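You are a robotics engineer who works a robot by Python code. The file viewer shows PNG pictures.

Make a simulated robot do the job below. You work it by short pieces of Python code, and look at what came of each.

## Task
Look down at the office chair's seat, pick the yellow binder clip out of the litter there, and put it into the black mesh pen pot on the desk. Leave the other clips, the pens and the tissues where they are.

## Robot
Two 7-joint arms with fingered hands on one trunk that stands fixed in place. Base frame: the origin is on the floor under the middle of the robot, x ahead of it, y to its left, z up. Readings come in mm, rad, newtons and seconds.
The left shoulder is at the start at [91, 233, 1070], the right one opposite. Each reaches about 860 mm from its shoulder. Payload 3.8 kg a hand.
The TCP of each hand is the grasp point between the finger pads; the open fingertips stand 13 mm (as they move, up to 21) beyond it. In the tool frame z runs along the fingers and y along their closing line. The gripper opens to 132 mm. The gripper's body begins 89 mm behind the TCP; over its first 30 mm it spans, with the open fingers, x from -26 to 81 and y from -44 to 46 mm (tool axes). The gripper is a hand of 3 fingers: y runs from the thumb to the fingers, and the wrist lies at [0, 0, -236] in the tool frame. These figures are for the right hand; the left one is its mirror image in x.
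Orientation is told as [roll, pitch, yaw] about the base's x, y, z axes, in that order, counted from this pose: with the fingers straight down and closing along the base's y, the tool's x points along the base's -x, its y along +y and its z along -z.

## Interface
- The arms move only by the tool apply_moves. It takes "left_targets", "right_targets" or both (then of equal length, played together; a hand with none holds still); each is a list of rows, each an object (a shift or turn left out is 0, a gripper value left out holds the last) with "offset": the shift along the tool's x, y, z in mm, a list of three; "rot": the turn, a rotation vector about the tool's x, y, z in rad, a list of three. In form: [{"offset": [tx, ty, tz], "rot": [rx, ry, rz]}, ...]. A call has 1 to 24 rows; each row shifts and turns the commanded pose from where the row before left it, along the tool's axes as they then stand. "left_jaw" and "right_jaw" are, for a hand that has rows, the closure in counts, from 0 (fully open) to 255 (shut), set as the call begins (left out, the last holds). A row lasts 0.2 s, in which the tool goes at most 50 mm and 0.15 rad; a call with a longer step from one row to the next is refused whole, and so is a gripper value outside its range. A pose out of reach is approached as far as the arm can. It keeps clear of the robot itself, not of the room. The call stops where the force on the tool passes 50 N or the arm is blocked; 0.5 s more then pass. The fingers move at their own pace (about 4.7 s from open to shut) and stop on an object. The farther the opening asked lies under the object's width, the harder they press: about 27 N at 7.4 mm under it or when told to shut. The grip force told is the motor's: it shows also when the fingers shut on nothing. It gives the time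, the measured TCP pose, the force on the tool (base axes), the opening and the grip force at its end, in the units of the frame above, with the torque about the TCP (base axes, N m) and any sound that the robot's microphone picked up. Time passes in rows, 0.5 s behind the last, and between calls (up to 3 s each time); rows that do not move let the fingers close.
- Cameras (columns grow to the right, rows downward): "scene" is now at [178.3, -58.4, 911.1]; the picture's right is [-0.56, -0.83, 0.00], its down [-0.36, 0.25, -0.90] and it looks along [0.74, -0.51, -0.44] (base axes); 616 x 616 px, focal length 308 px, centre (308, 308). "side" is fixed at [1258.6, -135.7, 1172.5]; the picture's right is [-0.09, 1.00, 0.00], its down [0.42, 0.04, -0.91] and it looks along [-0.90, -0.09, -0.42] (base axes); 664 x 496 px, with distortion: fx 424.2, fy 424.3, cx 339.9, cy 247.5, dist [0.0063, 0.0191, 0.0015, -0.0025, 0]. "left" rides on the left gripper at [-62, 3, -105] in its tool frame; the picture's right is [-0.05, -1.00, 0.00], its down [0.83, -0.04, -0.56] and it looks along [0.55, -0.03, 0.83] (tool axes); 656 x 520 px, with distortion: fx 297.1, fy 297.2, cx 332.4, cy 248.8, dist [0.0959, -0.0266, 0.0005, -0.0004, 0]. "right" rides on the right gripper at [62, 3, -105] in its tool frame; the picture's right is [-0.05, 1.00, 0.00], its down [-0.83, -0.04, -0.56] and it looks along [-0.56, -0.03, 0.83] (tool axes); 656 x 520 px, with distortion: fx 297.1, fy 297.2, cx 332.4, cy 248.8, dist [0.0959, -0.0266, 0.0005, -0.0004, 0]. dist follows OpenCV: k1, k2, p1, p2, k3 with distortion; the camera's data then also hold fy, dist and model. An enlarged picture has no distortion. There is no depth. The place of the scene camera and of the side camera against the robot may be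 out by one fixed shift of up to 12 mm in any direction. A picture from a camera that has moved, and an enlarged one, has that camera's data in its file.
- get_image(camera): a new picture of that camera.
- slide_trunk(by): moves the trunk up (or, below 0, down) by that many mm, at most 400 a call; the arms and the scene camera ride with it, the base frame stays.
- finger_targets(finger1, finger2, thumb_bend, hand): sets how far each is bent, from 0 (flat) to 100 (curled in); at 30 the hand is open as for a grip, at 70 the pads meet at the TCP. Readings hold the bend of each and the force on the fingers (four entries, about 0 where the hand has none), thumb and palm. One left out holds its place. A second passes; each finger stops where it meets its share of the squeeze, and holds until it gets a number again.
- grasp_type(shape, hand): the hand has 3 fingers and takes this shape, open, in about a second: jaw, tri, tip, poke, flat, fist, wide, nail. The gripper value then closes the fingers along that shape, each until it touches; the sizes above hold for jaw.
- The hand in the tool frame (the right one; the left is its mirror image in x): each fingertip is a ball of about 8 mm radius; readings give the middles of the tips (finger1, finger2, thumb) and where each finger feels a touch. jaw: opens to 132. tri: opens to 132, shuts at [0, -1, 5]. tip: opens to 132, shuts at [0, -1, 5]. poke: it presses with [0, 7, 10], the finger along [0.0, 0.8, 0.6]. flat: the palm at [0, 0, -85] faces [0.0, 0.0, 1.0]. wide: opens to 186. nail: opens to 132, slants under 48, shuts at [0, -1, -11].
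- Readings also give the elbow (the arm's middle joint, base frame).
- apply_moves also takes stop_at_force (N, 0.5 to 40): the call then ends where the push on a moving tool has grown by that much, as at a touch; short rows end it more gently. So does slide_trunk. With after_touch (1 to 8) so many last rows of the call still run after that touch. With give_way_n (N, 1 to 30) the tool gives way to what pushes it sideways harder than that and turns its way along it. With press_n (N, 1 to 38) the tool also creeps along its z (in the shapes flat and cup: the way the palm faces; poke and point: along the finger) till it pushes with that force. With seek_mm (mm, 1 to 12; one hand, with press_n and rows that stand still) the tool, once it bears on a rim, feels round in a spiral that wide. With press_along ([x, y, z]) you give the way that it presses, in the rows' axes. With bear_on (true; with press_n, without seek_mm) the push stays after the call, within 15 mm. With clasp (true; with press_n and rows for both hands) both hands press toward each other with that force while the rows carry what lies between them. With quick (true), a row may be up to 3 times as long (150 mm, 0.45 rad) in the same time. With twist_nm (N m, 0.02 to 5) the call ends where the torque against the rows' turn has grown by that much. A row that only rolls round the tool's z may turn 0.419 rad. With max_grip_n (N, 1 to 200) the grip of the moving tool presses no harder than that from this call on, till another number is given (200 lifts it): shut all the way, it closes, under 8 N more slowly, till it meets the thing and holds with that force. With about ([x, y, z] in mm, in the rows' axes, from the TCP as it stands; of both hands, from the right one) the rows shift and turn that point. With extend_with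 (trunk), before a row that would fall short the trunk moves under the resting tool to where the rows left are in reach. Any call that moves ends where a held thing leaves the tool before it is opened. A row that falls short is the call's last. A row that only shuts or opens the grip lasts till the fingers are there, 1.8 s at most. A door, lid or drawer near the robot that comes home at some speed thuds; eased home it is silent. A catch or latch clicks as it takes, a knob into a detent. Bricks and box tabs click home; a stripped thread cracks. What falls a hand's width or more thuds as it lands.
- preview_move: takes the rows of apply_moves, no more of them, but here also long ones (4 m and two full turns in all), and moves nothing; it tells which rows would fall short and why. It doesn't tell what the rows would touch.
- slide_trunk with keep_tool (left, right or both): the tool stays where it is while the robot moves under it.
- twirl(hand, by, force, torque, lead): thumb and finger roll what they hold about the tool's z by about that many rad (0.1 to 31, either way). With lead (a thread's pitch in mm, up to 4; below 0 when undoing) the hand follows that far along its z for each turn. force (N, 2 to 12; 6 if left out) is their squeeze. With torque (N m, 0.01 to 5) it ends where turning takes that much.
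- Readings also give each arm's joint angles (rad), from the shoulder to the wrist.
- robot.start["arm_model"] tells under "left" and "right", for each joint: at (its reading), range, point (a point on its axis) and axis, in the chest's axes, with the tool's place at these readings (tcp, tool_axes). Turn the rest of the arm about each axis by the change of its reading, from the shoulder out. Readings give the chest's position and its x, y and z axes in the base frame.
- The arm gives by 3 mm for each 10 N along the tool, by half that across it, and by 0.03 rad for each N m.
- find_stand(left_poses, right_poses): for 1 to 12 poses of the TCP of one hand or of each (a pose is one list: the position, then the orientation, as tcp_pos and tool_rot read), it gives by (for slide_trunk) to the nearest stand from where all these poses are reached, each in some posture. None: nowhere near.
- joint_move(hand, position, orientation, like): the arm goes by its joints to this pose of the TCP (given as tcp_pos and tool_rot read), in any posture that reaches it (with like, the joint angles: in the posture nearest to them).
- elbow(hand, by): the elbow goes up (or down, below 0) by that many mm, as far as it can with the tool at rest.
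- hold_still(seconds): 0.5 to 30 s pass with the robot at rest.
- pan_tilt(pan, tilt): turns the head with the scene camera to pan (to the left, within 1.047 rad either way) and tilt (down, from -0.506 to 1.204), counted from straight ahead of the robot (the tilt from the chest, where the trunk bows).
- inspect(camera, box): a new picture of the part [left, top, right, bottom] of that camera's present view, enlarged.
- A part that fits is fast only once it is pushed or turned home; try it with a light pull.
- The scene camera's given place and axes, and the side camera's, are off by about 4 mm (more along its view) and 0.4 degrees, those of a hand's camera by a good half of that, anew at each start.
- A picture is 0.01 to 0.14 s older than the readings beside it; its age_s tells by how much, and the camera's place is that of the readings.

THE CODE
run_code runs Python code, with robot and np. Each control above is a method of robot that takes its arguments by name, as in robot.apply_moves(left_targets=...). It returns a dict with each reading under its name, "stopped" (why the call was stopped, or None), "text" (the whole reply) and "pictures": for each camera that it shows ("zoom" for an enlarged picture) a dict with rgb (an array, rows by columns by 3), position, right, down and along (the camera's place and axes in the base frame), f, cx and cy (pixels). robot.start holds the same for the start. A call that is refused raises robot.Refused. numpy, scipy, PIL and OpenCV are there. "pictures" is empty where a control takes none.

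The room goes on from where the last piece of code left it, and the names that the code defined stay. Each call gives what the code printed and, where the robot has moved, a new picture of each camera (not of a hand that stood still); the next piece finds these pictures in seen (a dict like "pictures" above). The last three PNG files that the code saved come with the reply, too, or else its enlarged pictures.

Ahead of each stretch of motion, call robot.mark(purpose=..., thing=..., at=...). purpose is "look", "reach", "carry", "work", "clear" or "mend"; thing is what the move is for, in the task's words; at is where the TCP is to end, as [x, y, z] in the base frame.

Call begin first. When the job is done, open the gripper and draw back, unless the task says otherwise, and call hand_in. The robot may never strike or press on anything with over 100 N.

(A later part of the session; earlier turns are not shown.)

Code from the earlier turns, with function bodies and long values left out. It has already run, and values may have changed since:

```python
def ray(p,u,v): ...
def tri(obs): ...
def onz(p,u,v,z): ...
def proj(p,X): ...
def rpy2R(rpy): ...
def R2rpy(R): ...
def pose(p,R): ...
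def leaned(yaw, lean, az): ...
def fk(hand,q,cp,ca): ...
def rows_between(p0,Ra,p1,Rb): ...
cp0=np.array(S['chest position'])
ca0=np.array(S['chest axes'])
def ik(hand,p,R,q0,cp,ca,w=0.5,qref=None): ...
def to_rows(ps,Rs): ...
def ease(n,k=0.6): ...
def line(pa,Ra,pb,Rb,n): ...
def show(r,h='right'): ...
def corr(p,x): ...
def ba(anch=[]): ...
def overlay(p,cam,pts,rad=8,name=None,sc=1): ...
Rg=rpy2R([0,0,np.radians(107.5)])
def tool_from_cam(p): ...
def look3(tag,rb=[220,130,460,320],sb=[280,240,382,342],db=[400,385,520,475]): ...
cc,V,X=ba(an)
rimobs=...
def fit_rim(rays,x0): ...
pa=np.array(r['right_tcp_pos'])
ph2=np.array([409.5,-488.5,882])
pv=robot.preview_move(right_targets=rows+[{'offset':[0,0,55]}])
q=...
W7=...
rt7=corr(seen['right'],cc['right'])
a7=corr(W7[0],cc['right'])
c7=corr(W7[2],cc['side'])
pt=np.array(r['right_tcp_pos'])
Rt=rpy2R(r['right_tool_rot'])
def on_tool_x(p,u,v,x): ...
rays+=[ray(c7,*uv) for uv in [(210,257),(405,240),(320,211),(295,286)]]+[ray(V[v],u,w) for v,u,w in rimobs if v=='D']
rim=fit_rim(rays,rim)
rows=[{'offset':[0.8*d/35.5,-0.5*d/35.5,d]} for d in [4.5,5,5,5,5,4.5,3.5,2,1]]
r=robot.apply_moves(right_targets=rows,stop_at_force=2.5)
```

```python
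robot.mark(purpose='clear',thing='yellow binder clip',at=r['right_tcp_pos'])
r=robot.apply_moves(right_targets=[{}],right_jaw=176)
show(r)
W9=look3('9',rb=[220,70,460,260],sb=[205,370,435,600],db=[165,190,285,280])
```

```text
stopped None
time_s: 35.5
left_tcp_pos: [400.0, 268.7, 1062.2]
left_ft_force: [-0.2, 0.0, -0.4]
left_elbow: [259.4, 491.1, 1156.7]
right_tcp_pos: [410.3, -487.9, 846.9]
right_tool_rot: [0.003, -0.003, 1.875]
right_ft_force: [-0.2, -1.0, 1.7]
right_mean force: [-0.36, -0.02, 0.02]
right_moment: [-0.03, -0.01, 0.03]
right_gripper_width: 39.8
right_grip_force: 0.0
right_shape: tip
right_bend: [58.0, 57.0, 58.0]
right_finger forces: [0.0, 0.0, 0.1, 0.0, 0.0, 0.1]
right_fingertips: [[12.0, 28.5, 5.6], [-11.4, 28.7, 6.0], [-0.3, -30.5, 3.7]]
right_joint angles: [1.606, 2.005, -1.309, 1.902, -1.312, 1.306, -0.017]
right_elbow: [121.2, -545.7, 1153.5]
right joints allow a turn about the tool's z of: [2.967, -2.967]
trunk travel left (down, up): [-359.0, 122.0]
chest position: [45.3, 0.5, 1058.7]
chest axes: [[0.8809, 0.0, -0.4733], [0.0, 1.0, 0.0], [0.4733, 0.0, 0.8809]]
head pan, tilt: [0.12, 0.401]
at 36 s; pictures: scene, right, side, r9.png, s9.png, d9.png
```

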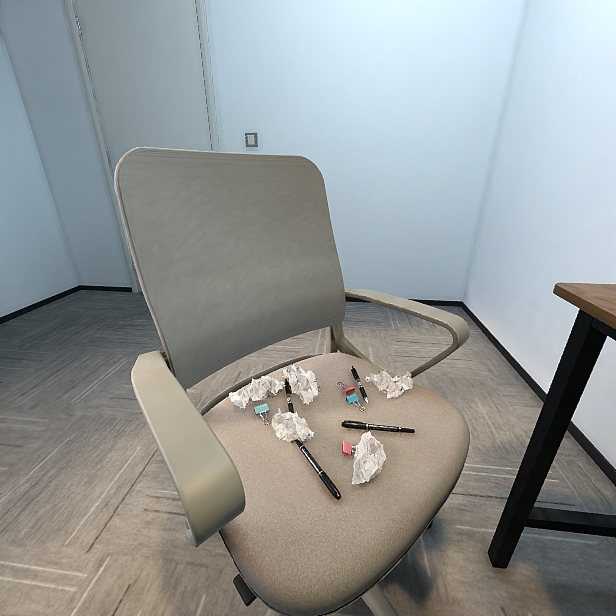

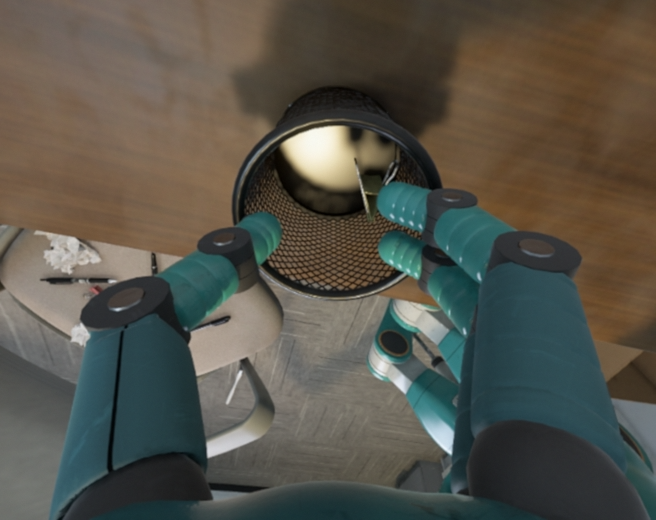

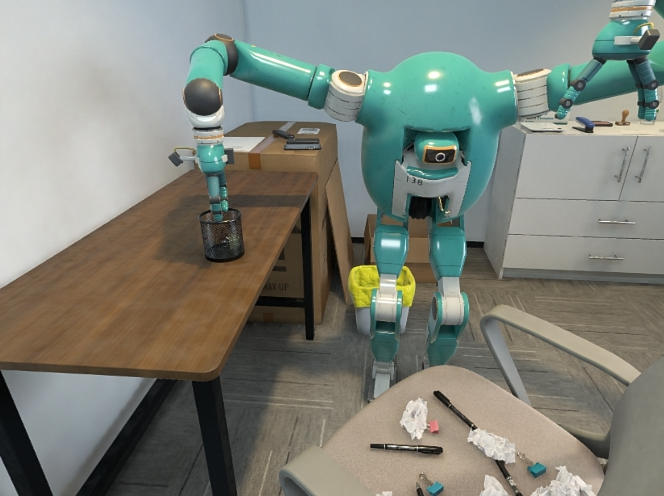

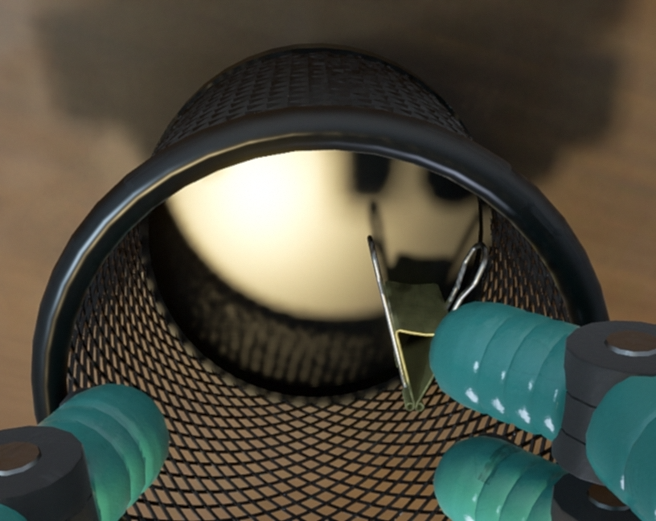

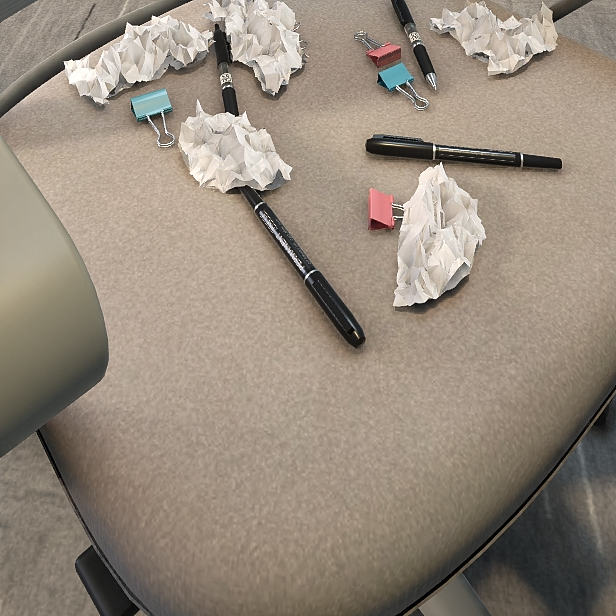

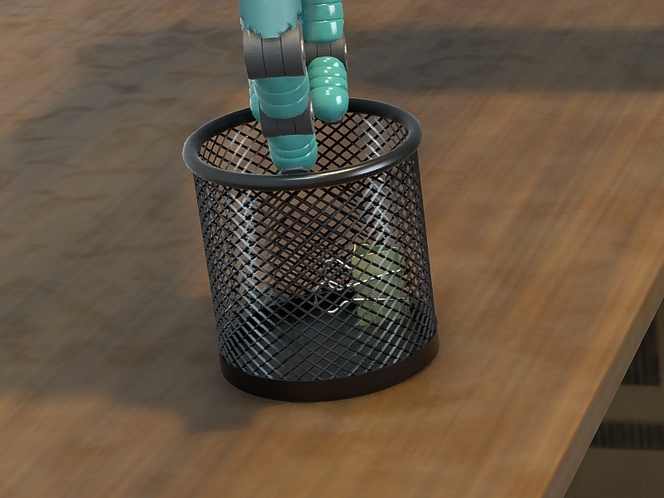

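```python
robot.mark(purpose='clear',thing='black mesh pen pot',at=[410,-488,1000])
r=robot.apply_moves(right_targets=[{'offset':[0,0,-d]} for d in [8,16,20]])
print(r['stopped'],r['right_tcp_pos'])
r=robot.apply_moves(right_targets=[{'offset':[0,0,-d]} for d in [18,22,22,20,15,9,4]],right_jaw=0,max_grip_n=200)
show(r)
W10=look3('10',rb=[260,40,410,160],sb=[205,340,435,570],db=[165,190,285,280])
```

```text
None [410.0, -488.0, 893.0]
stopped None
time_s: 38.2
left_tcp_pos: [400.0, 268.7, 1062.2]
left_ft_force: [0.0, 1.0, -0.2]
left_elbow: [259.4, 491.1, 1156.7]
right_tcp_pos: [410.7, -488.0, 1001.3]
right_tool_rot: [0.001, -0.003, 1.875]
right_ft_force: [0.3, 0.3, 1.1]
right_moment: [-0.01, -0.01, -0.02]
right_gripper_width: 131.0
right_grip_force: 0.0
right_shape: tip
right_bend: [30.0, 30.0, 31.0]
right_finger forces: [0.1, 0.0, 0.1, 0.0, 0.0, 0.1]
right_fingertips: [[11.6, 75.2, 5.3], [-12.2, 74.2, 5.6], [0.2, -74.9, 3.4]]
right_joint angles: [1.759, 1.997, -0.993, 1.744, -1.215, 1.789, -0.028]
right_elbow: [124.6, -542.9, 1165.5]
right joints allow a turn about the tool's z of: [2.967, -2.967]
trunk travel left (down, up): [-359.0, 122.0]
chest position: [45.2, 0.5, 1058.7]
chest axes: [[0.8809, 0.0, -0.4733], [0.0, 1.0, 0.0], [0.4733, 0.0, 0.8809]]
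head pan, tilt: [0.12, 0.401]
at 38 s; pictures: scene, right, side, r10.png, s10.png, d10.png
```

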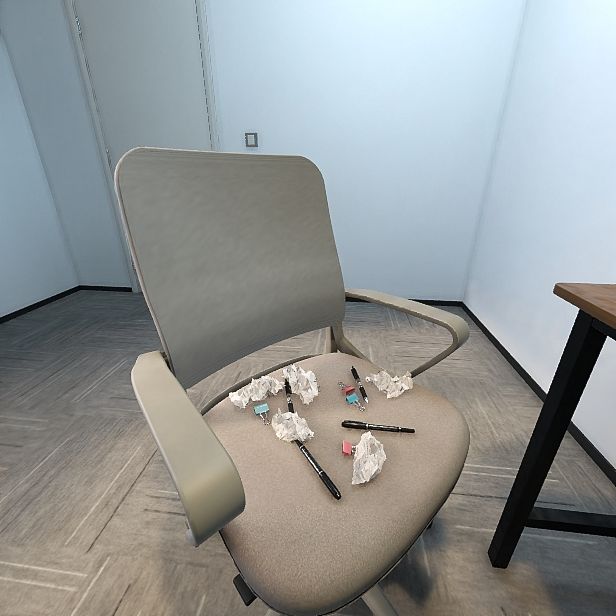

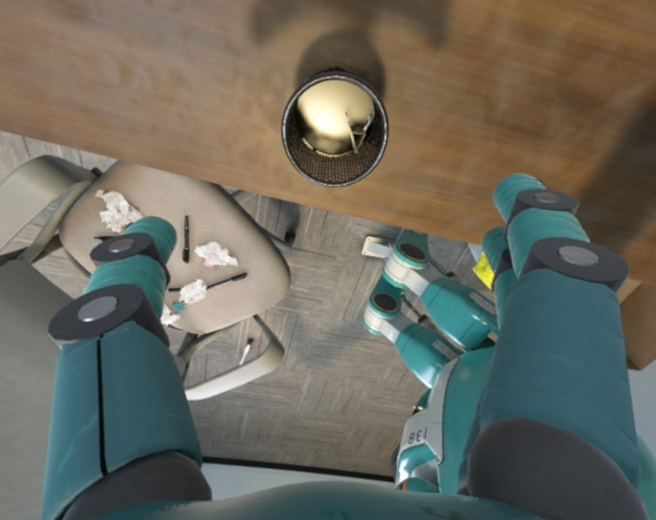

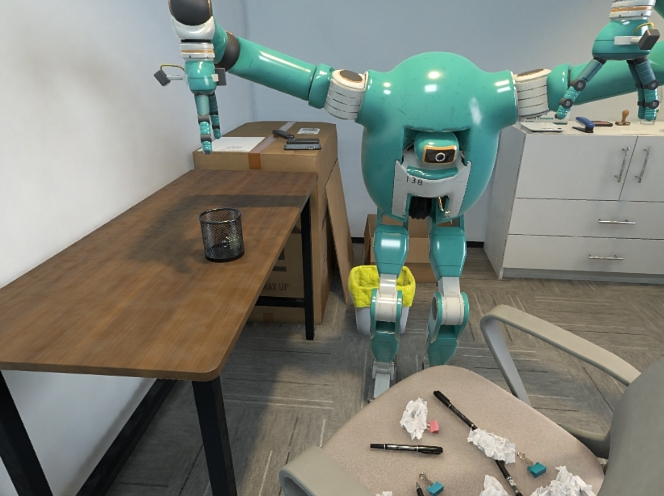

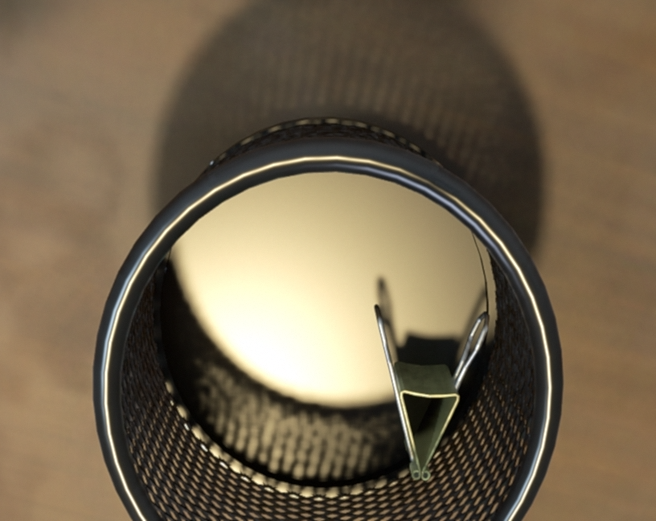

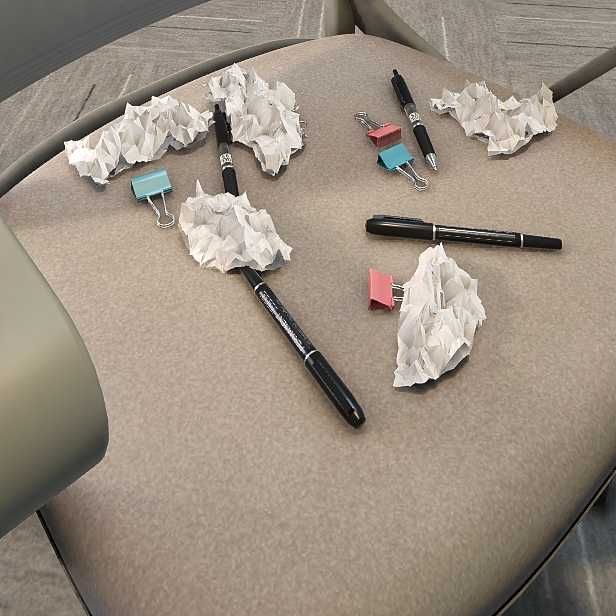

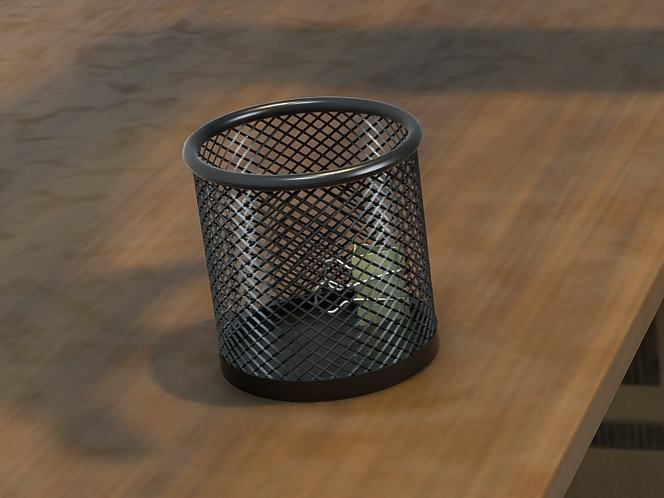

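Request:
hand_in()

```text
Handed in.
```

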